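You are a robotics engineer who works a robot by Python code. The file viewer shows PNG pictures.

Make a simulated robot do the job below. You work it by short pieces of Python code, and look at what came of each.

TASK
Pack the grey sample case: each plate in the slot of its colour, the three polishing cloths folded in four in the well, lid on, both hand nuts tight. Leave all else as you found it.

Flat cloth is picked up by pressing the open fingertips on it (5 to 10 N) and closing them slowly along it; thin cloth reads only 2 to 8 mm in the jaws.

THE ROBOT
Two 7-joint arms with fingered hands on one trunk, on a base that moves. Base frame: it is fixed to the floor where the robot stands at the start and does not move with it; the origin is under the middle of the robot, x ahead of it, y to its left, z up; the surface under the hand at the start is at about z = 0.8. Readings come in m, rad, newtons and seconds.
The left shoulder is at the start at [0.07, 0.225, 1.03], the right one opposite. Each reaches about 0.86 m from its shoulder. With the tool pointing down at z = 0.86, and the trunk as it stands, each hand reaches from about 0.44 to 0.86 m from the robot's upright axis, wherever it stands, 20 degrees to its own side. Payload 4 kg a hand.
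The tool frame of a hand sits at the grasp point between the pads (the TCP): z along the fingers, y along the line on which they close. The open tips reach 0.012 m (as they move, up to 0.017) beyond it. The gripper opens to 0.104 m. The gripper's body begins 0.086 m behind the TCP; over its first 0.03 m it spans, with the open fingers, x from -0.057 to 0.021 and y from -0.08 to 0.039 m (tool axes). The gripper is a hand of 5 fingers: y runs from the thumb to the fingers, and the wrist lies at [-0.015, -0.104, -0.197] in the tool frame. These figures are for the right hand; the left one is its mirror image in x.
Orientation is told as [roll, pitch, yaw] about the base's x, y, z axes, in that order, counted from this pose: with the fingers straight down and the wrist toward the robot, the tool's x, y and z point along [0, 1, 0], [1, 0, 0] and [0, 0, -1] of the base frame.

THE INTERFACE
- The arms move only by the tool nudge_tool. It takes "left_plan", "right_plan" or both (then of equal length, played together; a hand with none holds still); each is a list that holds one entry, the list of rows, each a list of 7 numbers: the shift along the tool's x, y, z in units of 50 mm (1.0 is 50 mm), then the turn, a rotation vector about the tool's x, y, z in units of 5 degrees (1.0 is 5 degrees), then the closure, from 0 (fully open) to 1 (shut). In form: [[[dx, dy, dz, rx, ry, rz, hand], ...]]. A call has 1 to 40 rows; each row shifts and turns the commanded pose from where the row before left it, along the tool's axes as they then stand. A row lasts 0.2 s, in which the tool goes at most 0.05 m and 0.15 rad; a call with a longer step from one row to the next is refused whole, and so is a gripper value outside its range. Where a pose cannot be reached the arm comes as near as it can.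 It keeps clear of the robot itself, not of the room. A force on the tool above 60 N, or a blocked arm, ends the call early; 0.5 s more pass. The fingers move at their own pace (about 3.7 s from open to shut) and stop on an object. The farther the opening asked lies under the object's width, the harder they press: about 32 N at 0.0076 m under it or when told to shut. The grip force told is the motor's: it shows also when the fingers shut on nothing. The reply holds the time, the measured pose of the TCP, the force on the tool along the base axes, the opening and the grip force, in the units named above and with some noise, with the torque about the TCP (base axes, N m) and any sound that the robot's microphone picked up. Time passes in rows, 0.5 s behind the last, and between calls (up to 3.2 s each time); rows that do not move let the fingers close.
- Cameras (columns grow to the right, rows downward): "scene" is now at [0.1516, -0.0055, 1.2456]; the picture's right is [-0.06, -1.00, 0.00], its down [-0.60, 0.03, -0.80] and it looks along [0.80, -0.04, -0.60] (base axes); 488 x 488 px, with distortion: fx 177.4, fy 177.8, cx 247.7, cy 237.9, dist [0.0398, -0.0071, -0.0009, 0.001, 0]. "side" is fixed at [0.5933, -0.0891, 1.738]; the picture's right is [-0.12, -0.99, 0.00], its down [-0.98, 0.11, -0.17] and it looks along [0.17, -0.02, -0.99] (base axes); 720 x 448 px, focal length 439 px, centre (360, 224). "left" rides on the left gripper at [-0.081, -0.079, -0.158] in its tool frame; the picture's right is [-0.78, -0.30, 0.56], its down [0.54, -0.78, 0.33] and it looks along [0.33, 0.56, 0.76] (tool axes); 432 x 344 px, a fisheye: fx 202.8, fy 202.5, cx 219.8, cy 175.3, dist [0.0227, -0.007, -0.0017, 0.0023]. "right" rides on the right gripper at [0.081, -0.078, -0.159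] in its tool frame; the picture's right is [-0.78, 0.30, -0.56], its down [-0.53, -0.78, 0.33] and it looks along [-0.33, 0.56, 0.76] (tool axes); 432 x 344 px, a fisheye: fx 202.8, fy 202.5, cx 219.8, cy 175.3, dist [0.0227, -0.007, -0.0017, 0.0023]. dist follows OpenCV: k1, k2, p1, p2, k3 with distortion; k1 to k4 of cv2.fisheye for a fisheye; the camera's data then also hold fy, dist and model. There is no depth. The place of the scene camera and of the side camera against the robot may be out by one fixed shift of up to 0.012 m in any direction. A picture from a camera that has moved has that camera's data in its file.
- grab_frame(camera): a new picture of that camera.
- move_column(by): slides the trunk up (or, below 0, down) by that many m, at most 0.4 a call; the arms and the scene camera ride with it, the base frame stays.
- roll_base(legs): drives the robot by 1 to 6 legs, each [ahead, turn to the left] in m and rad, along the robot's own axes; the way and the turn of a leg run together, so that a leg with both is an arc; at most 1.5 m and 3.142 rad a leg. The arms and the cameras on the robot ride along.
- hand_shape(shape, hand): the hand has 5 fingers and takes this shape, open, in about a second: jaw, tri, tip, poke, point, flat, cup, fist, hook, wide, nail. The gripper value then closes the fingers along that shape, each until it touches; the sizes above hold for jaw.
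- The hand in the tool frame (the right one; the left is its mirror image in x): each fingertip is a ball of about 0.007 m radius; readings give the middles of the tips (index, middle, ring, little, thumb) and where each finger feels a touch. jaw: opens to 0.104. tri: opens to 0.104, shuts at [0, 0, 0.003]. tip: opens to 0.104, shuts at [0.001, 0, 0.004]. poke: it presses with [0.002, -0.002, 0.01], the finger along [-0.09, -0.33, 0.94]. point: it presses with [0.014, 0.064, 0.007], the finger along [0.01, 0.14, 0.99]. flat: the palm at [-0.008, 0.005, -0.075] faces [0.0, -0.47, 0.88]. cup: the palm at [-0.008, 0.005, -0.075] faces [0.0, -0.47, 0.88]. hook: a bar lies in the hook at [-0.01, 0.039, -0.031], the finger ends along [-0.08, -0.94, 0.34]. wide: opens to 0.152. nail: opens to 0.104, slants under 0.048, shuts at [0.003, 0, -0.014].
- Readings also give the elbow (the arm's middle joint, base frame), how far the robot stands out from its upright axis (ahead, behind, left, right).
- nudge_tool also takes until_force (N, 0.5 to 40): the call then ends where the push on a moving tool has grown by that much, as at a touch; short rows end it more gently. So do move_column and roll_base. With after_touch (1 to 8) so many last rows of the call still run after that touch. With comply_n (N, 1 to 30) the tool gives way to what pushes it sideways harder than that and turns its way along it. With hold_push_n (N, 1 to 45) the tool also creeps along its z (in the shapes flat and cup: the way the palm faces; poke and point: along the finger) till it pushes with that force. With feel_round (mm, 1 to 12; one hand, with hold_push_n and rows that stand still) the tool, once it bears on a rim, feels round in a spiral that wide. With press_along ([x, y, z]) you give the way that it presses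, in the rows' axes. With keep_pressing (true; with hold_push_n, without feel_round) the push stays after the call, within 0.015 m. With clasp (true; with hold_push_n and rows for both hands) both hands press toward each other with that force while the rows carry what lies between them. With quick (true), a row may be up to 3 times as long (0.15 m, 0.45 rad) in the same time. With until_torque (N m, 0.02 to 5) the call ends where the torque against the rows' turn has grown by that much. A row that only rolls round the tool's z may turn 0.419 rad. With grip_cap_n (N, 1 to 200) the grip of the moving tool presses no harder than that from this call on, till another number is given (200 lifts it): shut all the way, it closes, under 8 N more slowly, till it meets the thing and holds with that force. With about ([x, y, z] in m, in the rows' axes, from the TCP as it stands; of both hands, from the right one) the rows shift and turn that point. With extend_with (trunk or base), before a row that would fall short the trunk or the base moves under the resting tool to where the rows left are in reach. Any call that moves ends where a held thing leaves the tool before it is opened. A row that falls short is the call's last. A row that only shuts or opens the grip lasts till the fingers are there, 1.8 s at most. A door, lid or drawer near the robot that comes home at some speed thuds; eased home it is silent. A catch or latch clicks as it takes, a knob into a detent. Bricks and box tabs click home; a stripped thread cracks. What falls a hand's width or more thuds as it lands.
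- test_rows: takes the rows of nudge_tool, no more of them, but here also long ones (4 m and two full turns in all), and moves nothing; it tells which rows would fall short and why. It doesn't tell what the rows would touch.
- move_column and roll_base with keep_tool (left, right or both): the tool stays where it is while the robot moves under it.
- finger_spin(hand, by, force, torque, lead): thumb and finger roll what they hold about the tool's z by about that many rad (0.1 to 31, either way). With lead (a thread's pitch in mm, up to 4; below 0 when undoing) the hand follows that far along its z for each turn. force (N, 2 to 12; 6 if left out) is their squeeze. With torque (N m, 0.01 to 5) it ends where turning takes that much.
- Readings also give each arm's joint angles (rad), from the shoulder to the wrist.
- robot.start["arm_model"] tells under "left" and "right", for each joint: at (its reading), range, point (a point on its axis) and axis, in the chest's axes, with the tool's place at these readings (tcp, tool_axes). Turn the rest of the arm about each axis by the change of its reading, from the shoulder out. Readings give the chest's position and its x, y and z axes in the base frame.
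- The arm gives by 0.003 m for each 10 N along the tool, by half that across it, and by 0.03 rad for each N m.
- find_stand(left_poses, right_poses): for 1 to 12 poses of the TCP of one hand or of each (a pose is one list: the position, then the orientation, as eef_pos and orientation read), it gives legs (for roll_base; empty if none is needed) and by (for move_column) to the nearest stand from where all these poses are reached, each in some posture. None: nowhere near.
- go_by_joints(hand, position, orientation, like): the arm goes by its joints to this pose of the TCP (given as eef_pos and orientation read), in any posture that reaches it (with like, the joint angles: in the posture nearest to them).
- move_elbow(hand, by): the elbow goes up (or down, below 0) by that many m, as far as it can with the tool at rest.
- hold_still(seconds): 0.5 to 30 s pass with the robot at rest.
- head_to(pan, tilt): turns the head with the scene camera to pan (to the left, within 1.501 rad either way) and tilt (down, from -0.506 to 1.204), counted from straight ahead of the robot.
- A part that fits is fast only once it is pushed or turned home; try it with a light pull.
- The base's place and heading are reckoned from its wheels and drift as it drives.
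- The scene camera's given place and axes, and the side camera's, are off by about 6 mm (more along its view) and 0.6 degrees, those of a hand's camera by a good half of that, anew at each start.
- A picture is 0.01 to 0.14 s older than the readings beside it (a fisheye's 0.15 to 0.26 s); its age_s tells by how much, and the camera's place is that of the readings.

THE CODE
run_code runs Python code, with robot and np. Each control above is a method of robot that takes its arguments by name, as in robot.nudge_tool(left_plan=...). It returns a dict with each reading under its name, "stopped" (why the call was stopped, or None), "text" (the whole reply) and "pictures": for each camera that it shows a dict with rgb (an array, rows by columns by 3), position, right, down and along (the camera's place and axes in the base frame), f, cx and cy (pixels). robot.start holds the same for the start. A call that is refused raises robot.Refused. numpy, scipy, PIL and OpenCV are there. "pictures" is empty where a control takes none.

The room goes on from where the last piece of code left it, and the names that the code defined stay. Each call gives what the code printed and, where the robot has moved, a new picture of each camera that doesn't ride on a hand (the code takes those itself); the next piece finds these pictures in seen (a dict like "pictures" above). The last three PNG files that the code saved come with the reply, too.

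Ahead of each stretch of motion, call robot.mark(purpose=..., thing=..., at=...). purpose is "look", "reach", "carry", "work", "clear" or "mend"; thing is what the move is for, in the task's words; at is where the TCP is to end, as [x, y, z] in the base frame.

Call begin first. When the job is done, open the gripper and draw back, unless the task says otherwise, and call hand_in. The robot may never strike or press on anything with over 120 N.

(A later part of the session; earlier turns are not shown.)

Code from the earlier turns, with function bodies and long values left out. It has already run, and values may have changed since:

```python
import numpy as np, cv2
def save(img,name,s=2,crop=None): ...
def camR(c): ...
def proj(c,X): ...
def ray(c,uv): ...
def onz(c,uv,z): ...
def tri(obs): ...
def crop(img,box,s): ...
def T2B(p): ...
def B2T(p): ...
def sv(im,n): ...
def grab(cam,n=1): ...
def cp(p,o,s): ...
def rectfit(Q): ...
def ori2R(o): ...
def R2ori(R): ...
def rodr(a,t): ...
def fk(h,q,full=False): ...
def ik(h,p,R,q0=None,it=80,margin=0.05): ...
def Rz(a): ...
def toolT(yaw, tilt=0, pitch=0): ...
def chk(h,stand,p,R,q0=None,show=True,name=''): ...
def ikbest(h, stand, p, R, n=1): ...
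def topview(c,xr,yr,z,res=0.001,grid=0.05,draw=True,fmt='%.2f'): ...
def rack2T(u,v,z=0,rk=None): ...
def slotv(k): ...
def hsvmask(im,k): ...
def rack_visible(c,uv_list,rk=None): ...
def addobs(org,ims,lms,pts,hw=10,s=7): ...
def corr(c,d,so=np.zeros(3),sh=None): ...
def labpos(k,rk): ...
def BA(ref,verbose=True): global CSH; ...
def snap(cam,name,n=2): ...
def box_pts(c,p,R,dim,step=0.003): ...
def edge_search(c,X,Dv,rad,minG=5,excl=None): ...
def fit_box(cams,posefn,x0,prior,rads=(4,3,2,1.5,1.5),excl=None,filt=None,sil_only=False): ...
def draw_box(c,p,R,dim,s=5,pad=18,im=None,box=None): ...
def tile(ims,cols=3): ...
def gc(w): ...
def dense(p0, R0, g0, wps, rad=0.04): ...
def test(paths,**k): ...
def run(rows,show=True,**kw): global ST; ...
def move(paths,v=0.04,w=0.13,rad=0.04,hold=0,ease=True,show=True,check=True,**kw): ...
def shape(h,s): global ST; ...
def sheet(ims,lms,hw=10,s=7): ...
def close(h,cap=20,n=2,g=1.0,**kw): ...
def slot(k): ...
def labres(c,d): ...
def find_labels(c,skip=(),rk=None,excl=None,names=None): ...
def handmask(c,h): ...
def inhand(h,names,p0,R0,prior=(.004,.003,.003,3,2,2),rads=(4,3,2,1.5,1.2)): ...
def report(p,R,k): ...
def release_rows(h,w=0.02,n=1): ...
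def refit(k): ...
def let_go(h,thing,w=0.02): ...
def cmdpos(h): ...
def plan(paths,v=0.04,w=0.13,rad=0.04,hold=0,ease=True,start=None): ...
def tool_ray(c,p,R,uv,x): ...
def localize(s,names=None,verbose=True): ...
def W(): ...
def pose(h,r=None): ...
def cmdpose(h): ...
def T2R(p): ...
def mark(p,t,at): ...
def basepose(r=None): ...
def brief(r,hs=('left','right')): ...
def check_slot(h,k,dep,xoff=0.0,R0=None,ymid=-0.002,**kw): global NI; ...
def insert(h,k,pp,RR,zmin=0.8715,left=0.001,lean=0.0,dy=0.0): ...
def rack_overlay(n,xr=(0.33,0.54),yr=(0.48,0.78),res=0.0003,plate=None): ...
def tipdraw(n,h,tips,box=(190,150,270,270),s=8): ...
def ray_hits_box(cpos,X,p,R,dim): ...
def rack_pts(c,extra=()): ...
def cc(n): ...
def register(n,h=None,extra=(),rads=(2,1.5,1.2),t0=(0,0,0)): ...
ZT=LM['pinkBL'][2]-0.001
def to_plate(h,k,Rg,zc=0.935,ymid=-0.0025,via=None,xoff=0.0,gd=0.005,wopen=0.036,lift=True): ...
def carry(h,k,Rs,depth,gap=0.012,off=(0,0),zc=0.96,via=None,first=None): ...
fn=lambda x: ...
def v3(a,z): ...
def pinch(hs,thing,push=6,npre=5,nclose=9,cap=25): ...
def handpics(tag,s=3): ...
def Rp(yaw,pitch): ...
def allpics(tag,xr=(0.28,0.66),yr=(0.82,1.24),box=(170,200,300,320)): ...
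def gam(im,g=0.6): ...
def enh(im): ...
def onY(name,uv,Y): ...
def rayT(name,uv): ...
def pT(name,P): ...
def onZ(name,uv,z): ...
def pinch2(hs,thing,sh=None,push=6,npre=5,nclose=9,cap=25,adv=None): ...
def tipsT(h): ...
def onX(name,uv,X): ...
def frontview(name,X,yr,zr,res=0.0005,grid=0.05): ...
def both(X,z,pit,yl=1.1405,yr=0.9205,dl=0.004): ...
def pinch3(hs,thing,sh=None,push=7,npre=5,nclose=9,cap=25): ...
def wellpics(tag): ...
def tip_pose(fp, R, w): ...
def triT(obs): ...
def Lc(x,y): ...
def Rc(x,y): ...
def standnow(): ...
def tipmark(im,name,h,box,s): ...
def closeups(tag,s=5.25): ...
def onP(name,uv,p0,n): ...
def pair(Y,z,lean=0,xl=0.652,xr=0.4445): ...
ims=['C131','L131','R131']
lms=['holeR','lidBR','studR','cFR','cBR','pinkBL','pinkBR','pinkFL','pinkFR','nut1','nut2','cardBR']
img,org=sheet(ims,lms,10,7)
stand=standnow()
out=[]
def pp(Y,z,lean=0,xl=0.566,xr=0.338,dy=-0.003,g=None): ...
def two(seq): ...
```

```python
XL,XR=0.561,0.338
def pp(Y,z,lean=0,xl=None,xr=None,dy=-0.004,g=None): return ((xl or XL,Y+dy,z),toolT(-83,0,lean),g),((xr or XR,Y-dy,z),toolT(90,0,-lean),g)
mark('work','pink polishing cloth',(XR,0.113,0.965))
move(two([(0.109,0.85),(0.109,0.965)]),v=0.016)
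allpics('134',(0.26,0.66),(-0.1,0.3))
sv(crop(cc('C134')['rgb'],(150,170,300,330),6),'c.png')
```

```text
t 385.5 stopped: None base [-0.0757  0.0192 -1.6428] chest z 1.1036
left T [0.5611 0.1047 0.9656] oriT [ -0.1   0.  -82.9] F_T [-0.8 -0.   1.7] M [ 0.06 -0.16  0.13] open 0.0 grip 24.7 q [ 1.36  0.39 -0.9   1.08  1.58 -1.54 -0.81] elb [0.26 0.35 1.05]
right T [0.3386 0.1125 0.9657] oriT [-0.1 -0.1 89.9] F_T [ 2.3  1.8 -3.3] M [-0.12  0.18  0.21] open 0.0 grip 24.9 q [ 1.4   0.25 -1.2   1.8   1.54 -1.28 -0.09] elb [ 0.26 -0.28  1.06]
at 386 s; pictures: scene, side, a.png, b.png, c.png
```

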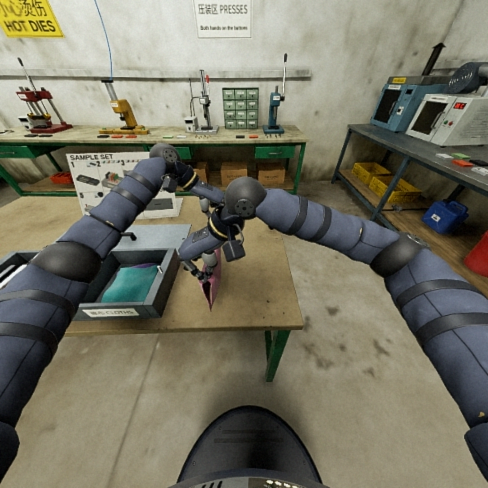

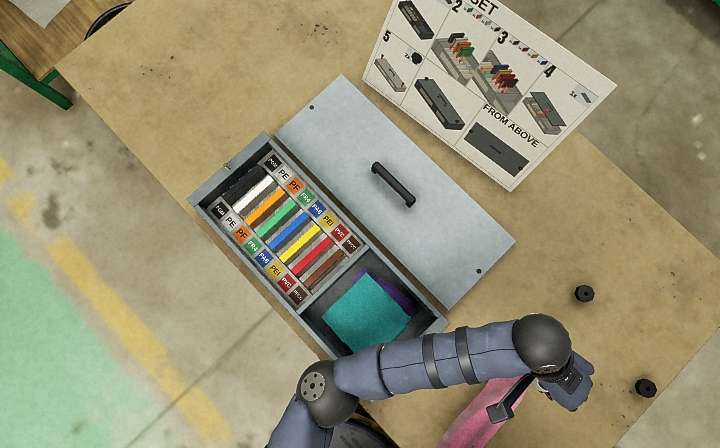

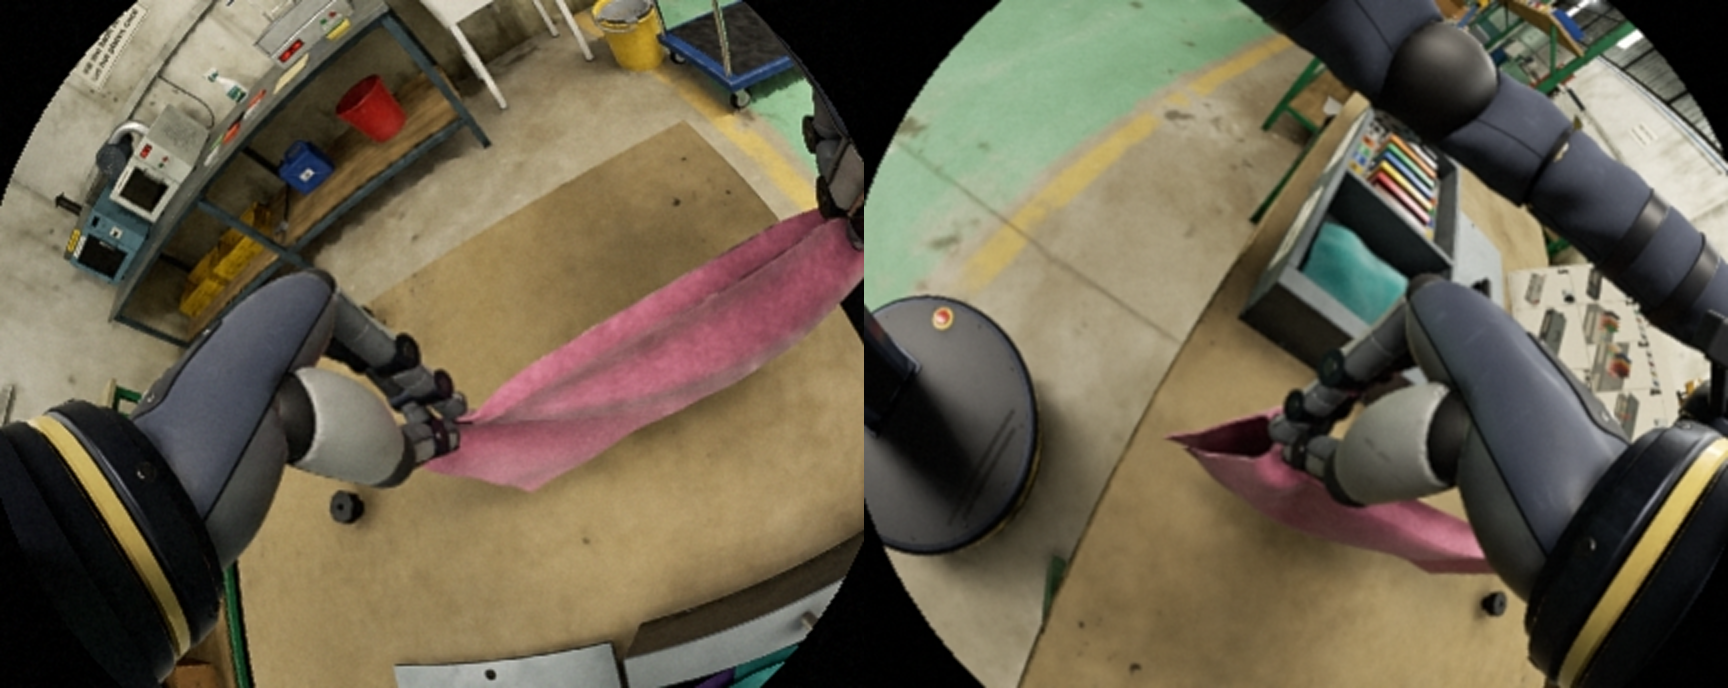

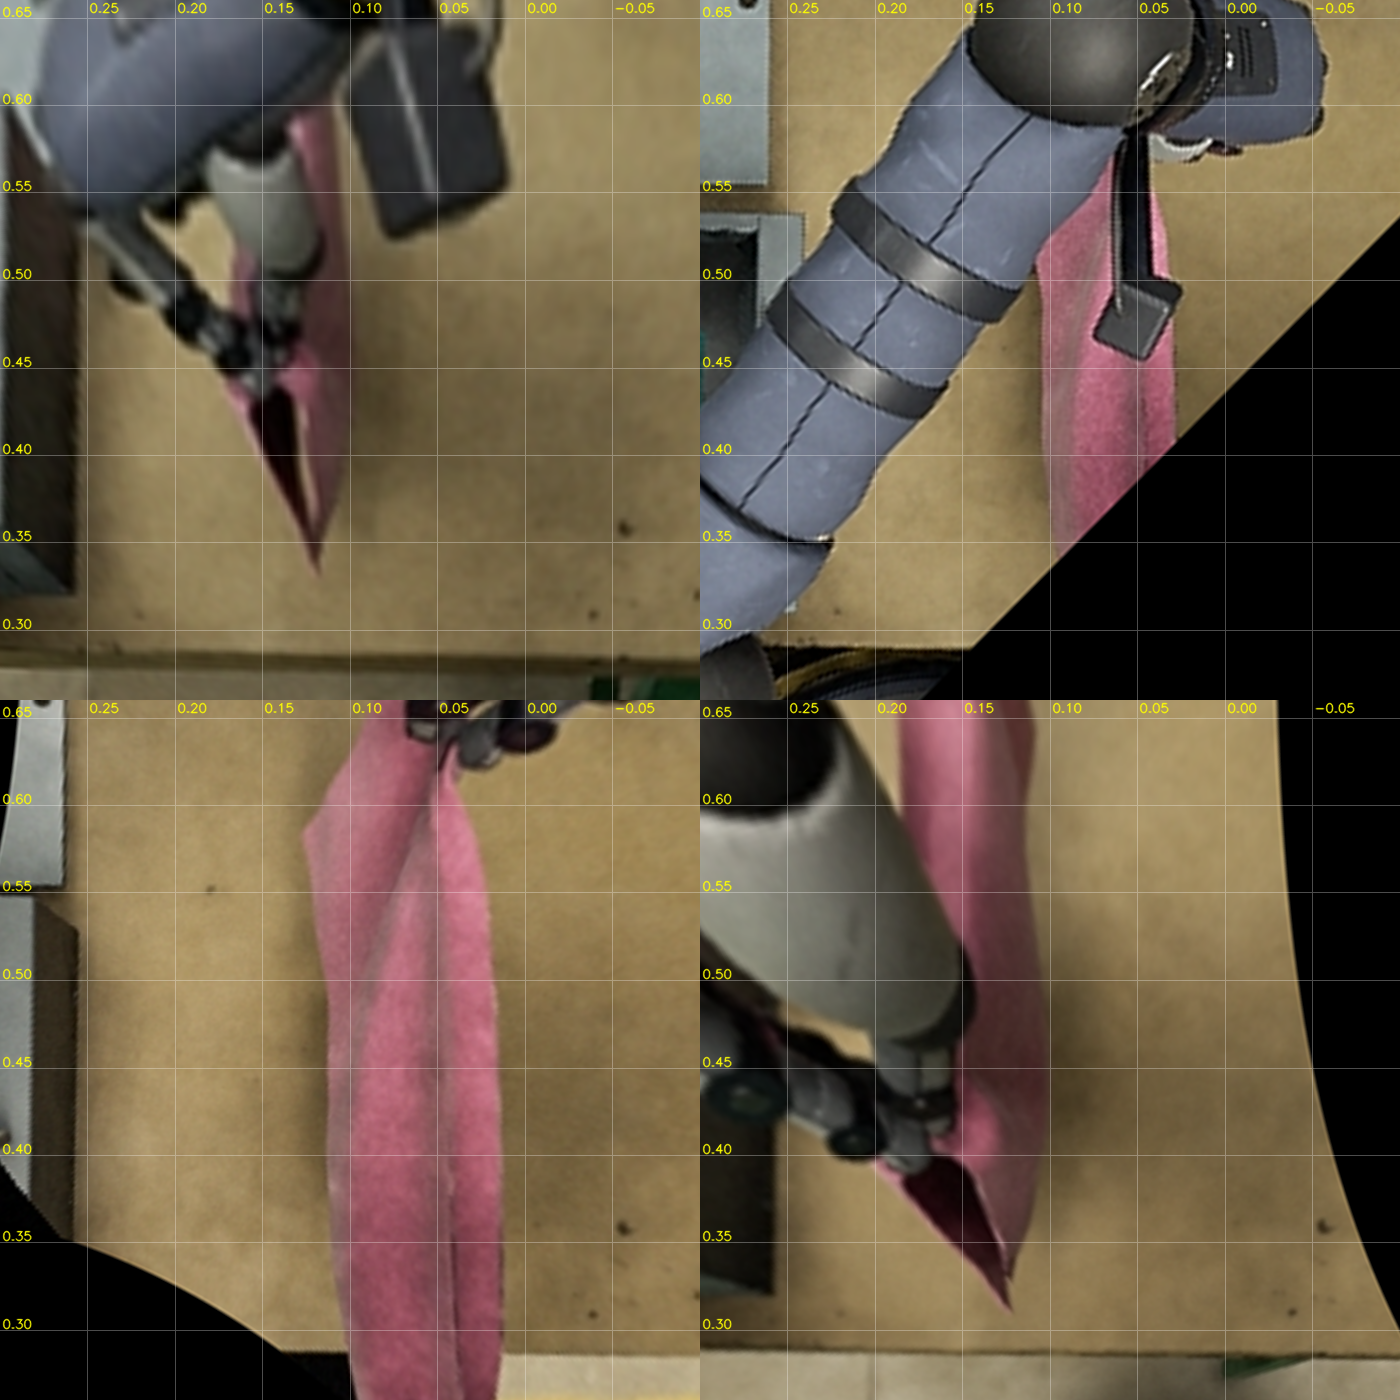

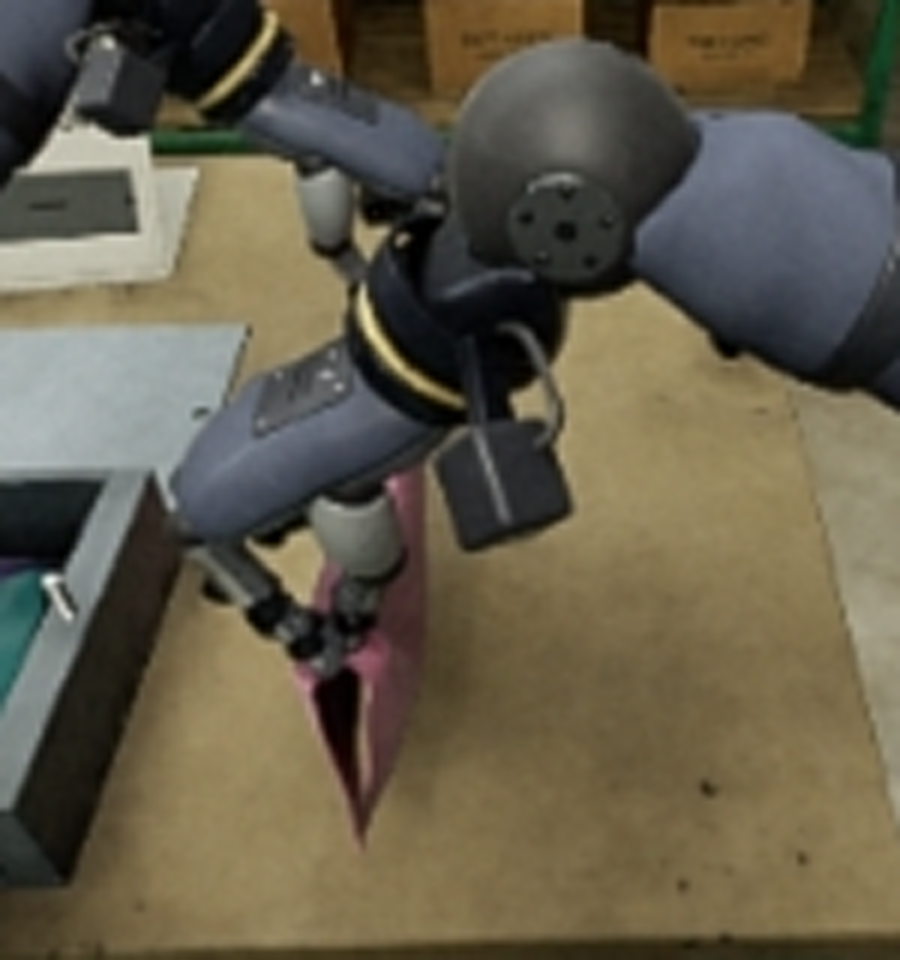

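```python
print(triT([('C134',(209.9,311.2)),('R134',(151.8,218.6))]))
print(triT([('L134',(264.8,244.8)),('R134',(284,286))]))
seq=[(0.17,0.96,0),(0.205,0.94,0),(0.195,0.922,0),(0.10,0.893,10),(0.005,0.826,20)]
print(test(two(seq)))
```

```text
(array([0.3015, 0.1068, 0.8689]), [0.0, 0.0])
(array([0.5776, 0.1154, 0.85  ]), [0.0183, 0.0183])
10 rows; every row is in reach
True
at 387 s; pictures: scene, side
```

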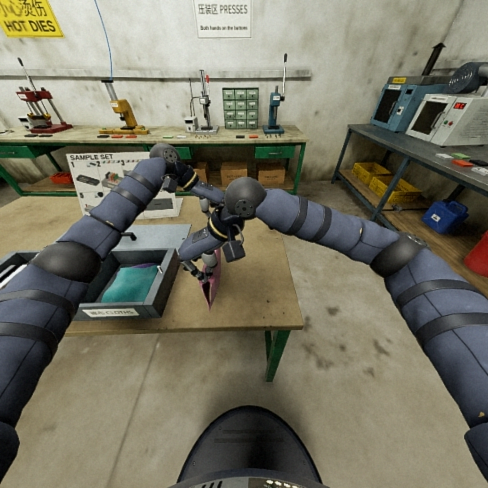

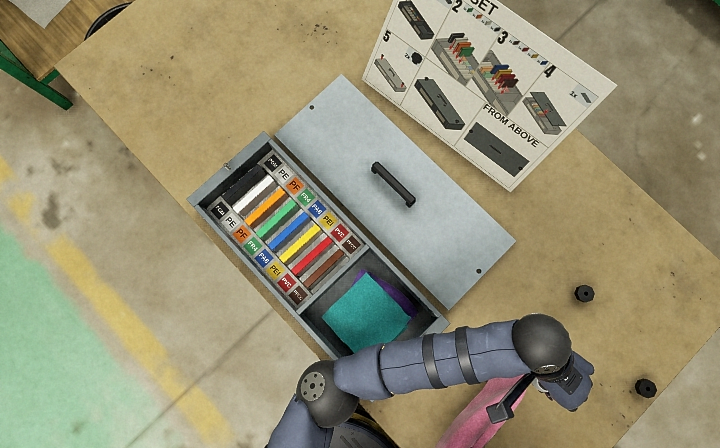

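```python
XL,XR=0.571,0.348
mark('work','pink polishing cloth',(XR,0.005,0.826))
rows1=plan(two([(0.17,0.96,0),(0.197,0.938,0)]),v=0.02)
move(two([(0.17,0.96,0),(0.197,0.94,0),(0.19,0.921,0),(0.095,0.891,10),(0.0,0.826,20)]),v=0.012,rad=0.02)
allpics('135',(0.26,0.66),(-0.1,0.3))
```

```text
t 393.2 stopped: None base [-0.0757  0.0192 -1.6428] chest z 1.1044
left T [ 0.5705 -0.0049  0.8264] oriT [  0.1  20.  -82.8] F_T [ 0.4 -0.   2.4] M [-0.01 -0.02  0.07] open 0.0 grip 25.1 q [ 1.38 -0.06 -1.23  0.58  1.39 -1.4  -0.83] elb [0.28 0.2  1.05]
right T [0.3484 0.0038 0.8265] oriT [ -0.2 -20.1  89.9] F_T [ 2.9  2.1 -0.3] M [-0.11  0.11  0.26] open 0.0 grip 25.0 q [ 0.89  0.72 -1.13  1.92  1.69 -0.86 -0.73] elb [ 0.15 -0.42  0.95]
at 393 s; pictures: scene, side, a.png, b.png
```

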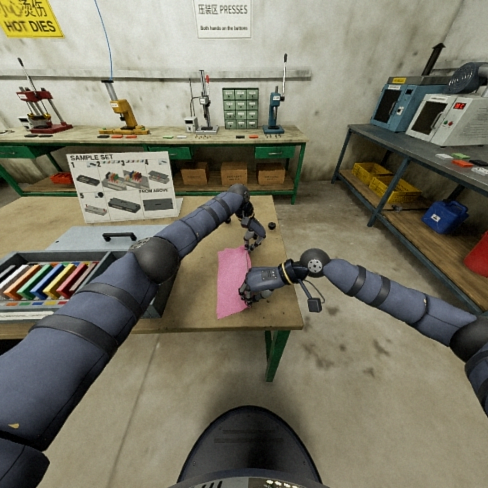

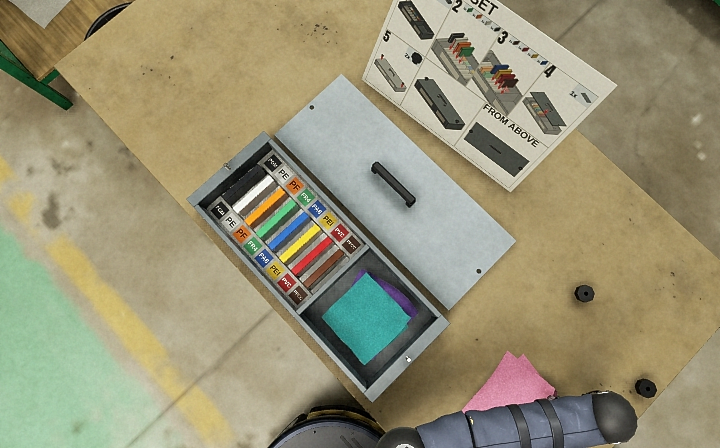

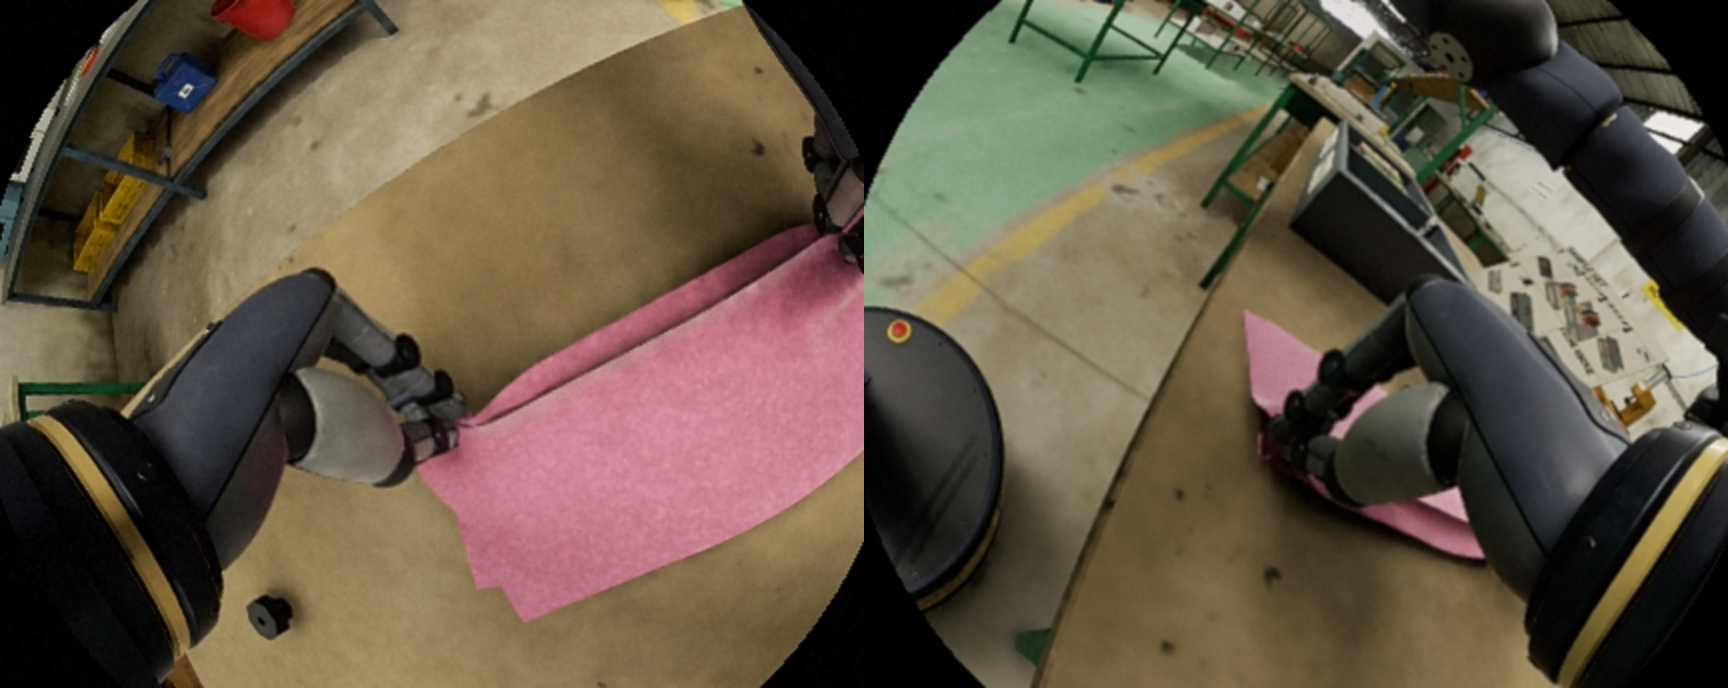

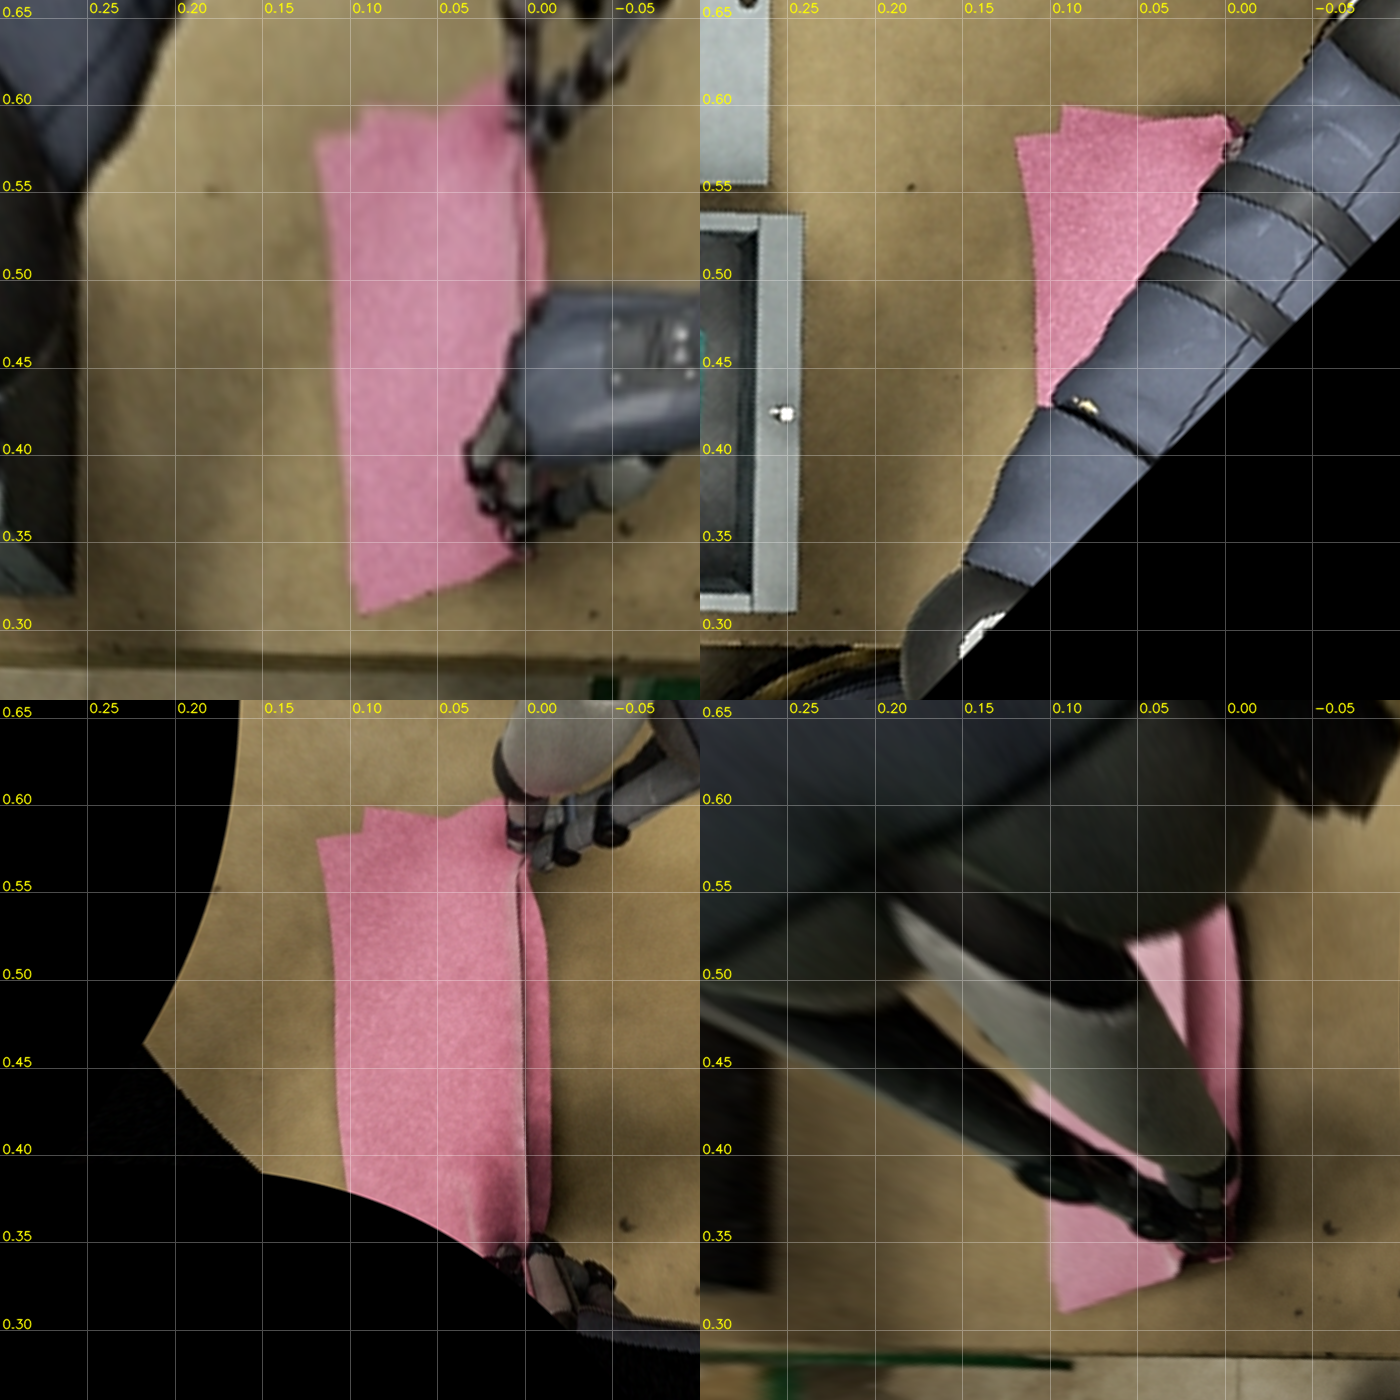

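```python
mark('clear','pink polishing cloth',(XR,-0.013,0.83))
g=gc(0.03)
move(two([dict(Y=-0.013,z=0.828,lean=13,g=g)]),v=0.003,hold=1)
move(two([dict(Y=-0.016,z=0.875,lean=10,g=g)]),v=0.02)
allpics('136',(0.26,0.66),(-0.1,0.3))
```

```text
t 394.9 stopped: None base [-0.0757  0.0192 -1.6428] chest z 1.1039
left T [ 0.5711 -0.0172  0.8281] oriT [  0.   13.1 -82.8] F_T [-1.1  2.8  0.7] M [-0.4  -0.19  0.16] open 0.0293 grip 0.0 q [ 1.36  0.   -1.24  0.67  1.48 -1.31 -0.83] elb [0.28 0.22 1.04]
right T [ 0.3481 -0.009   0.828 ] oriT [  0.1 -13.   89.7] F_T [ 2.4  2.2 -1.5] M [-0.08  0.11  0.19] open 0.029 grip 0.0 q [ 0.97  0.72 -1.17  1.94  1.61 -0.95 -0.61] elb [ 0.16 -0.42  0.96]
t 396.1 stopped: None base [-0.0757  0.0192 -1.6428] chest z 1.1038
left T [ 0.5716 -0.0201  0.8748] oriT [ -0.1  10.2 -82.9] F_T [-0.4  1.1  0. ] M [-0.24 -0.17  0.05] open 0.0293 grip 0.0 q [ 1.41  0.04 -1.18  0.74  1.51 -1.36 -0.79] elb [0.28 0.23 1.06]
right T [ 0.3483 -0.0123  0.8752] oriT [  0.1 -10.2  90.1] F_T [ 1.2  0.6 -1.9] M [ 0.1  -0.02  0.17] open 0.029 grip 0.1 q [ 1.08  0.71 -1.14  1.98  1.64 -1.06 -0.51] elb [ 0.17 -0.41  0.99]
at 396 s; pictures: scene, side, a.png, b.png
```

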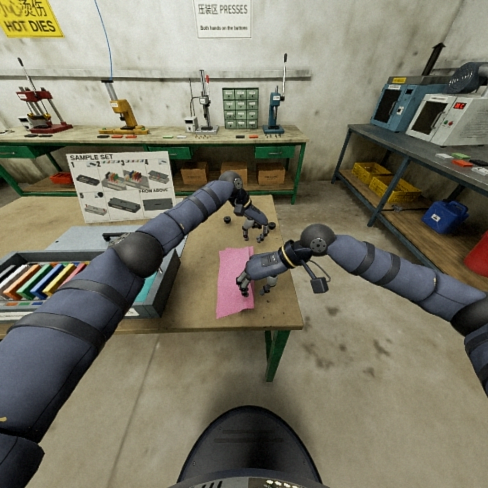

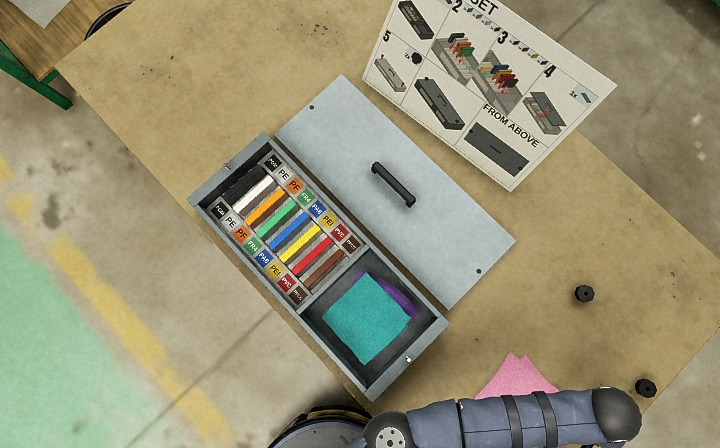

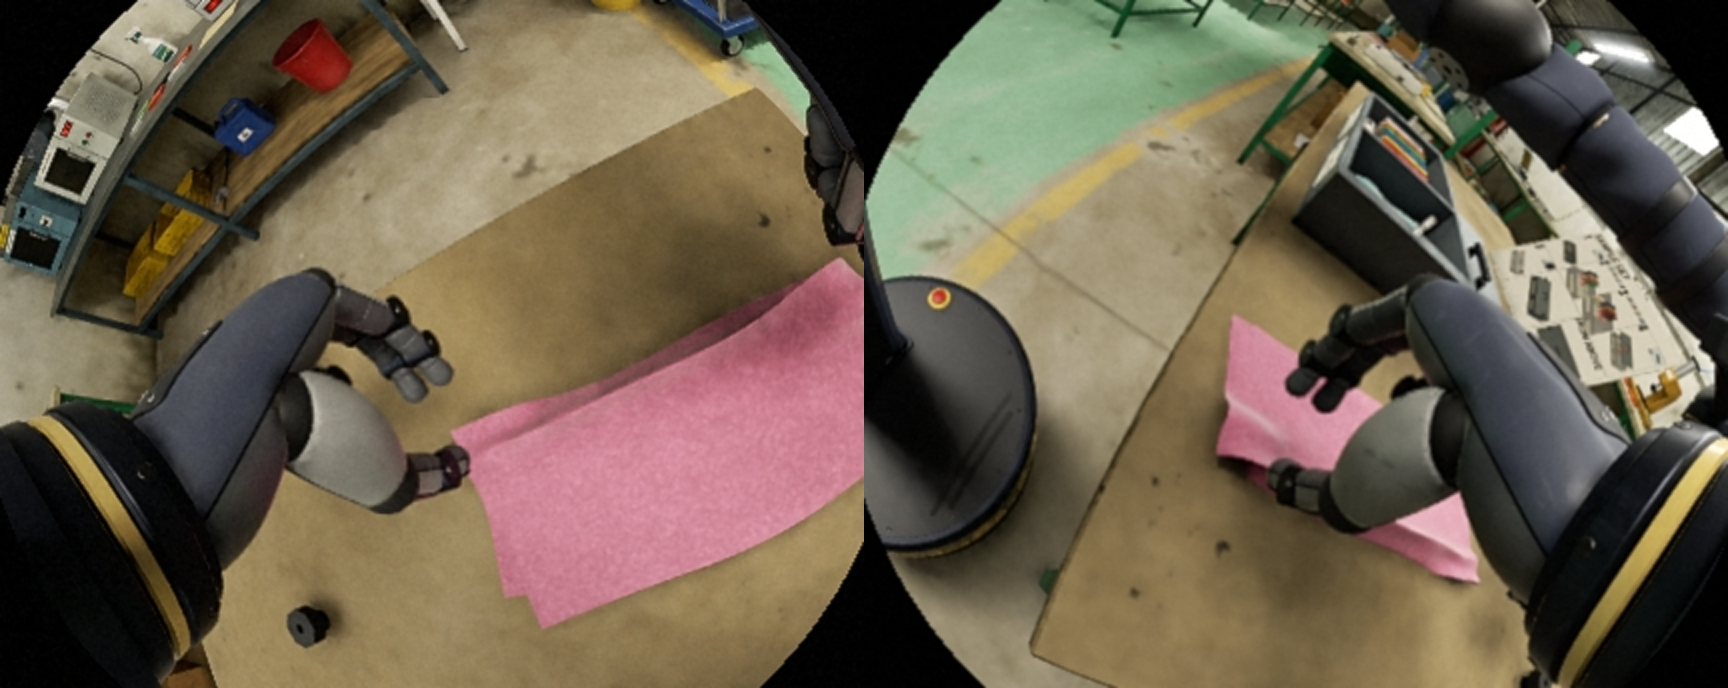

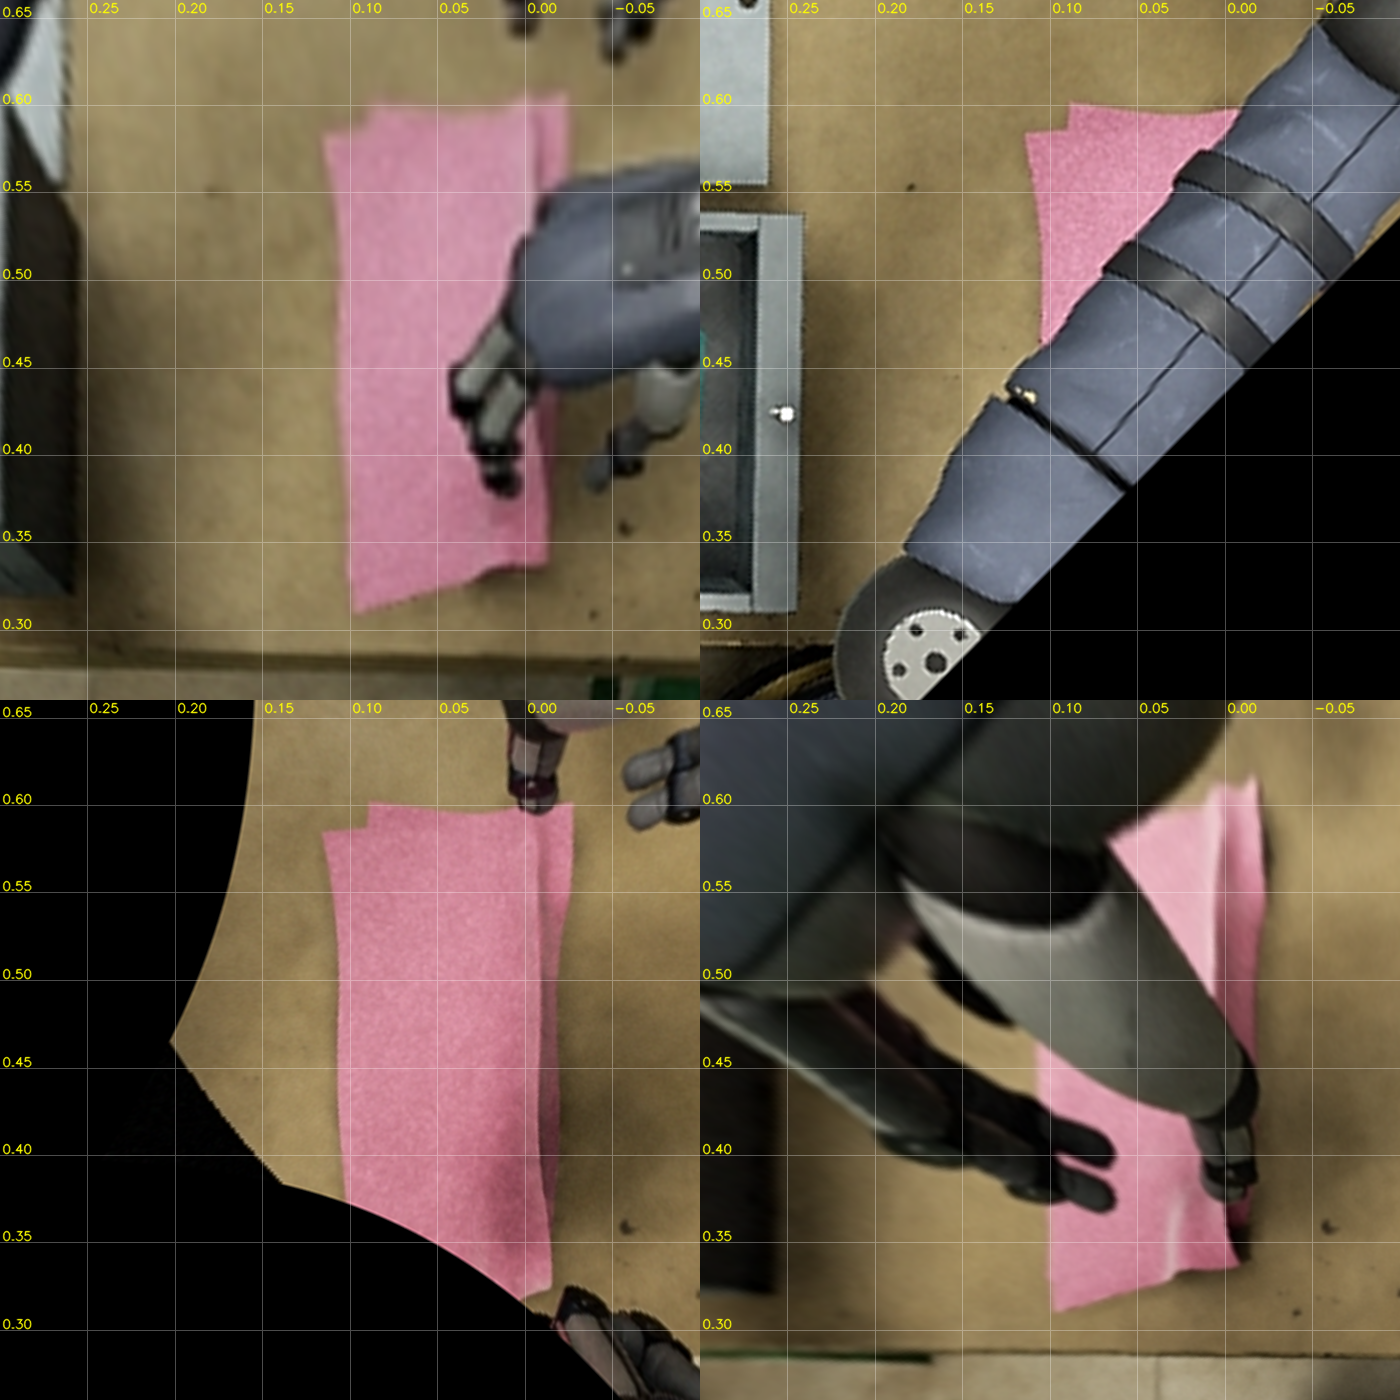

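```python
a=snap('left','L137',4); b=snap('right','R137',4); c=snap('scene','C137',4)
sv(gam(crop(a['rgb'],(210,110,432,330),5),0.9),'a.png')
sv(gam(crop(b['rgb'],(150,140,330,310),6),0.9),'b.png')
sv(crop(c['rgb'],(200,230,280,330),9),'c.png')
```

```text
at 396 s; pictures: a.png, b.png, c.png
```

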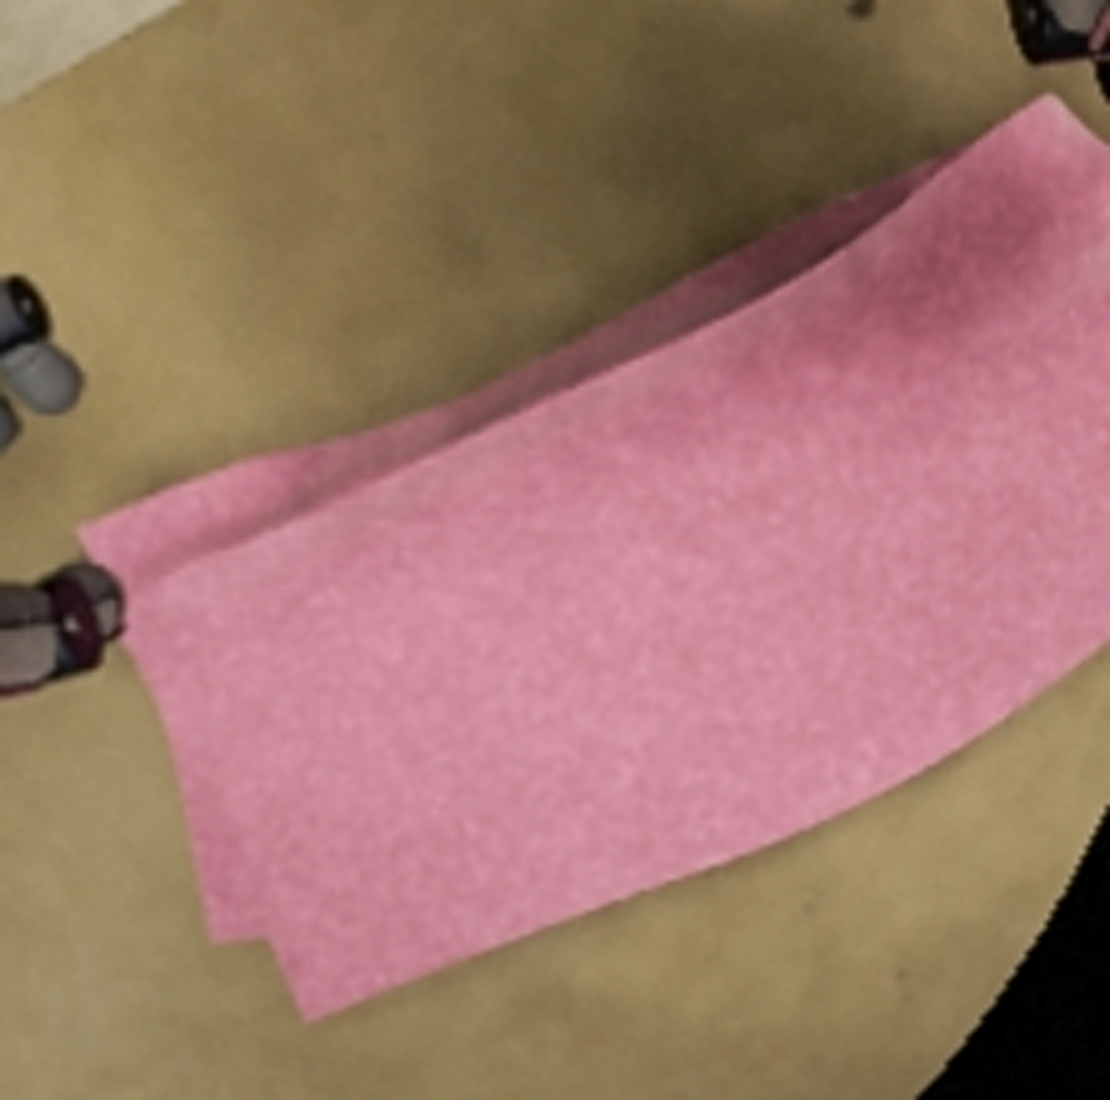

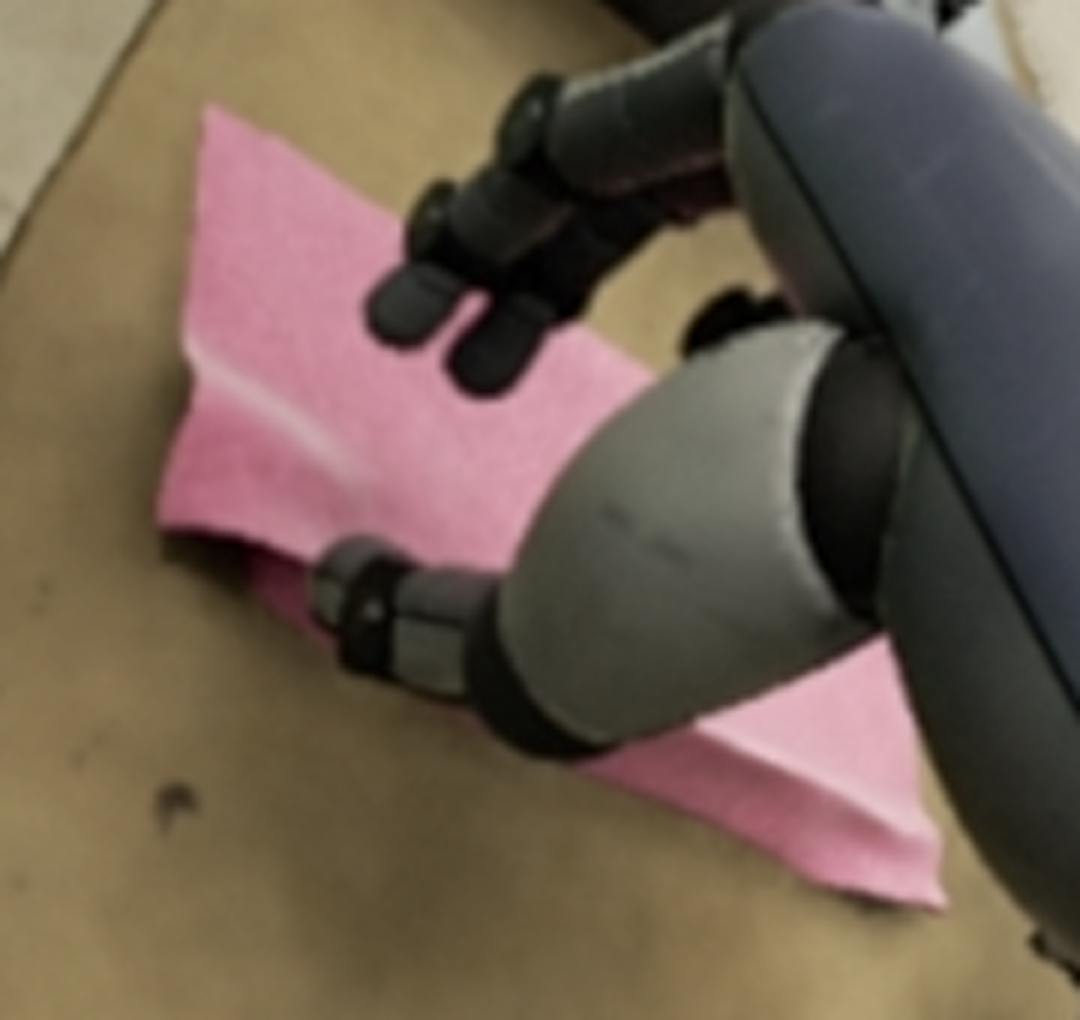

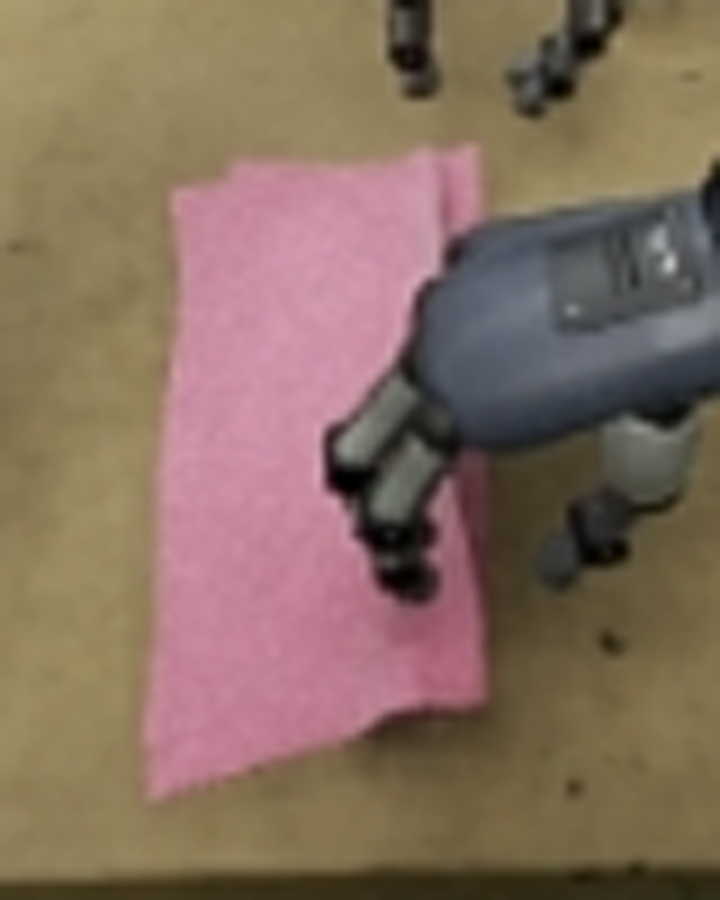

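```python
mark('reach','pink polishing cloth',(0.458,0.047,0.825))
paths={'left':[((0.52,0.02,0.89),toolT(-45),gc(0.04)),((0.46,0.047,0.865),toolT(0),gc(0.04)),((0.458,0.047,0.826),toolT(0),gc(0.04))],
       'right':[((0.37,-0.12,0.92),toolT(60),None),((0.44,-0.21,0.94),toolT(30),None),((0.46,-0.23,0.94),toolT(25),None)]}
move(paths,v=0.035,w=0.13)
allpics('138',(0.26,0.66),(-0.1,0.3))
print(tipsT('left')[[0,1,4]].tolist())
```

```text
t 399.6 stopped: None base [-0.0757  0.0192 -1.6428] chest z 1.1041
left T [0.4575 0.0469 0.8267] oriT [ 0.2  0.2 -0.2] F_T [-0.2  0.   1.1] M [ 0.07 -0.03  0.24] open 0.0391 grip 0.1 q [ 1.16  0.46 -1.35  1.89  0.6  -1.58  1.34] elb [0.24 0.36 0.99]
right T [ 0.4601 -0.2302  0.9404] oriT [ 0.2  0.  25.1] F_T [ 1.2  2.2 -0.2] M [-0.33 -0.03  0.03] open 0.029 grip 0.1 q [ 1.26  1.06 -1.07  1.94  1.28 -1.23  0.38] elb [ 0.11 -0.49  1.06]
[[0.4848, 0.038, 0.8225], [0.4847, 0.0553, 0.8232], [0.4307, 0.048, 0.8237]]
at 400 s; pictures: scene, side, a.png, b.png
```

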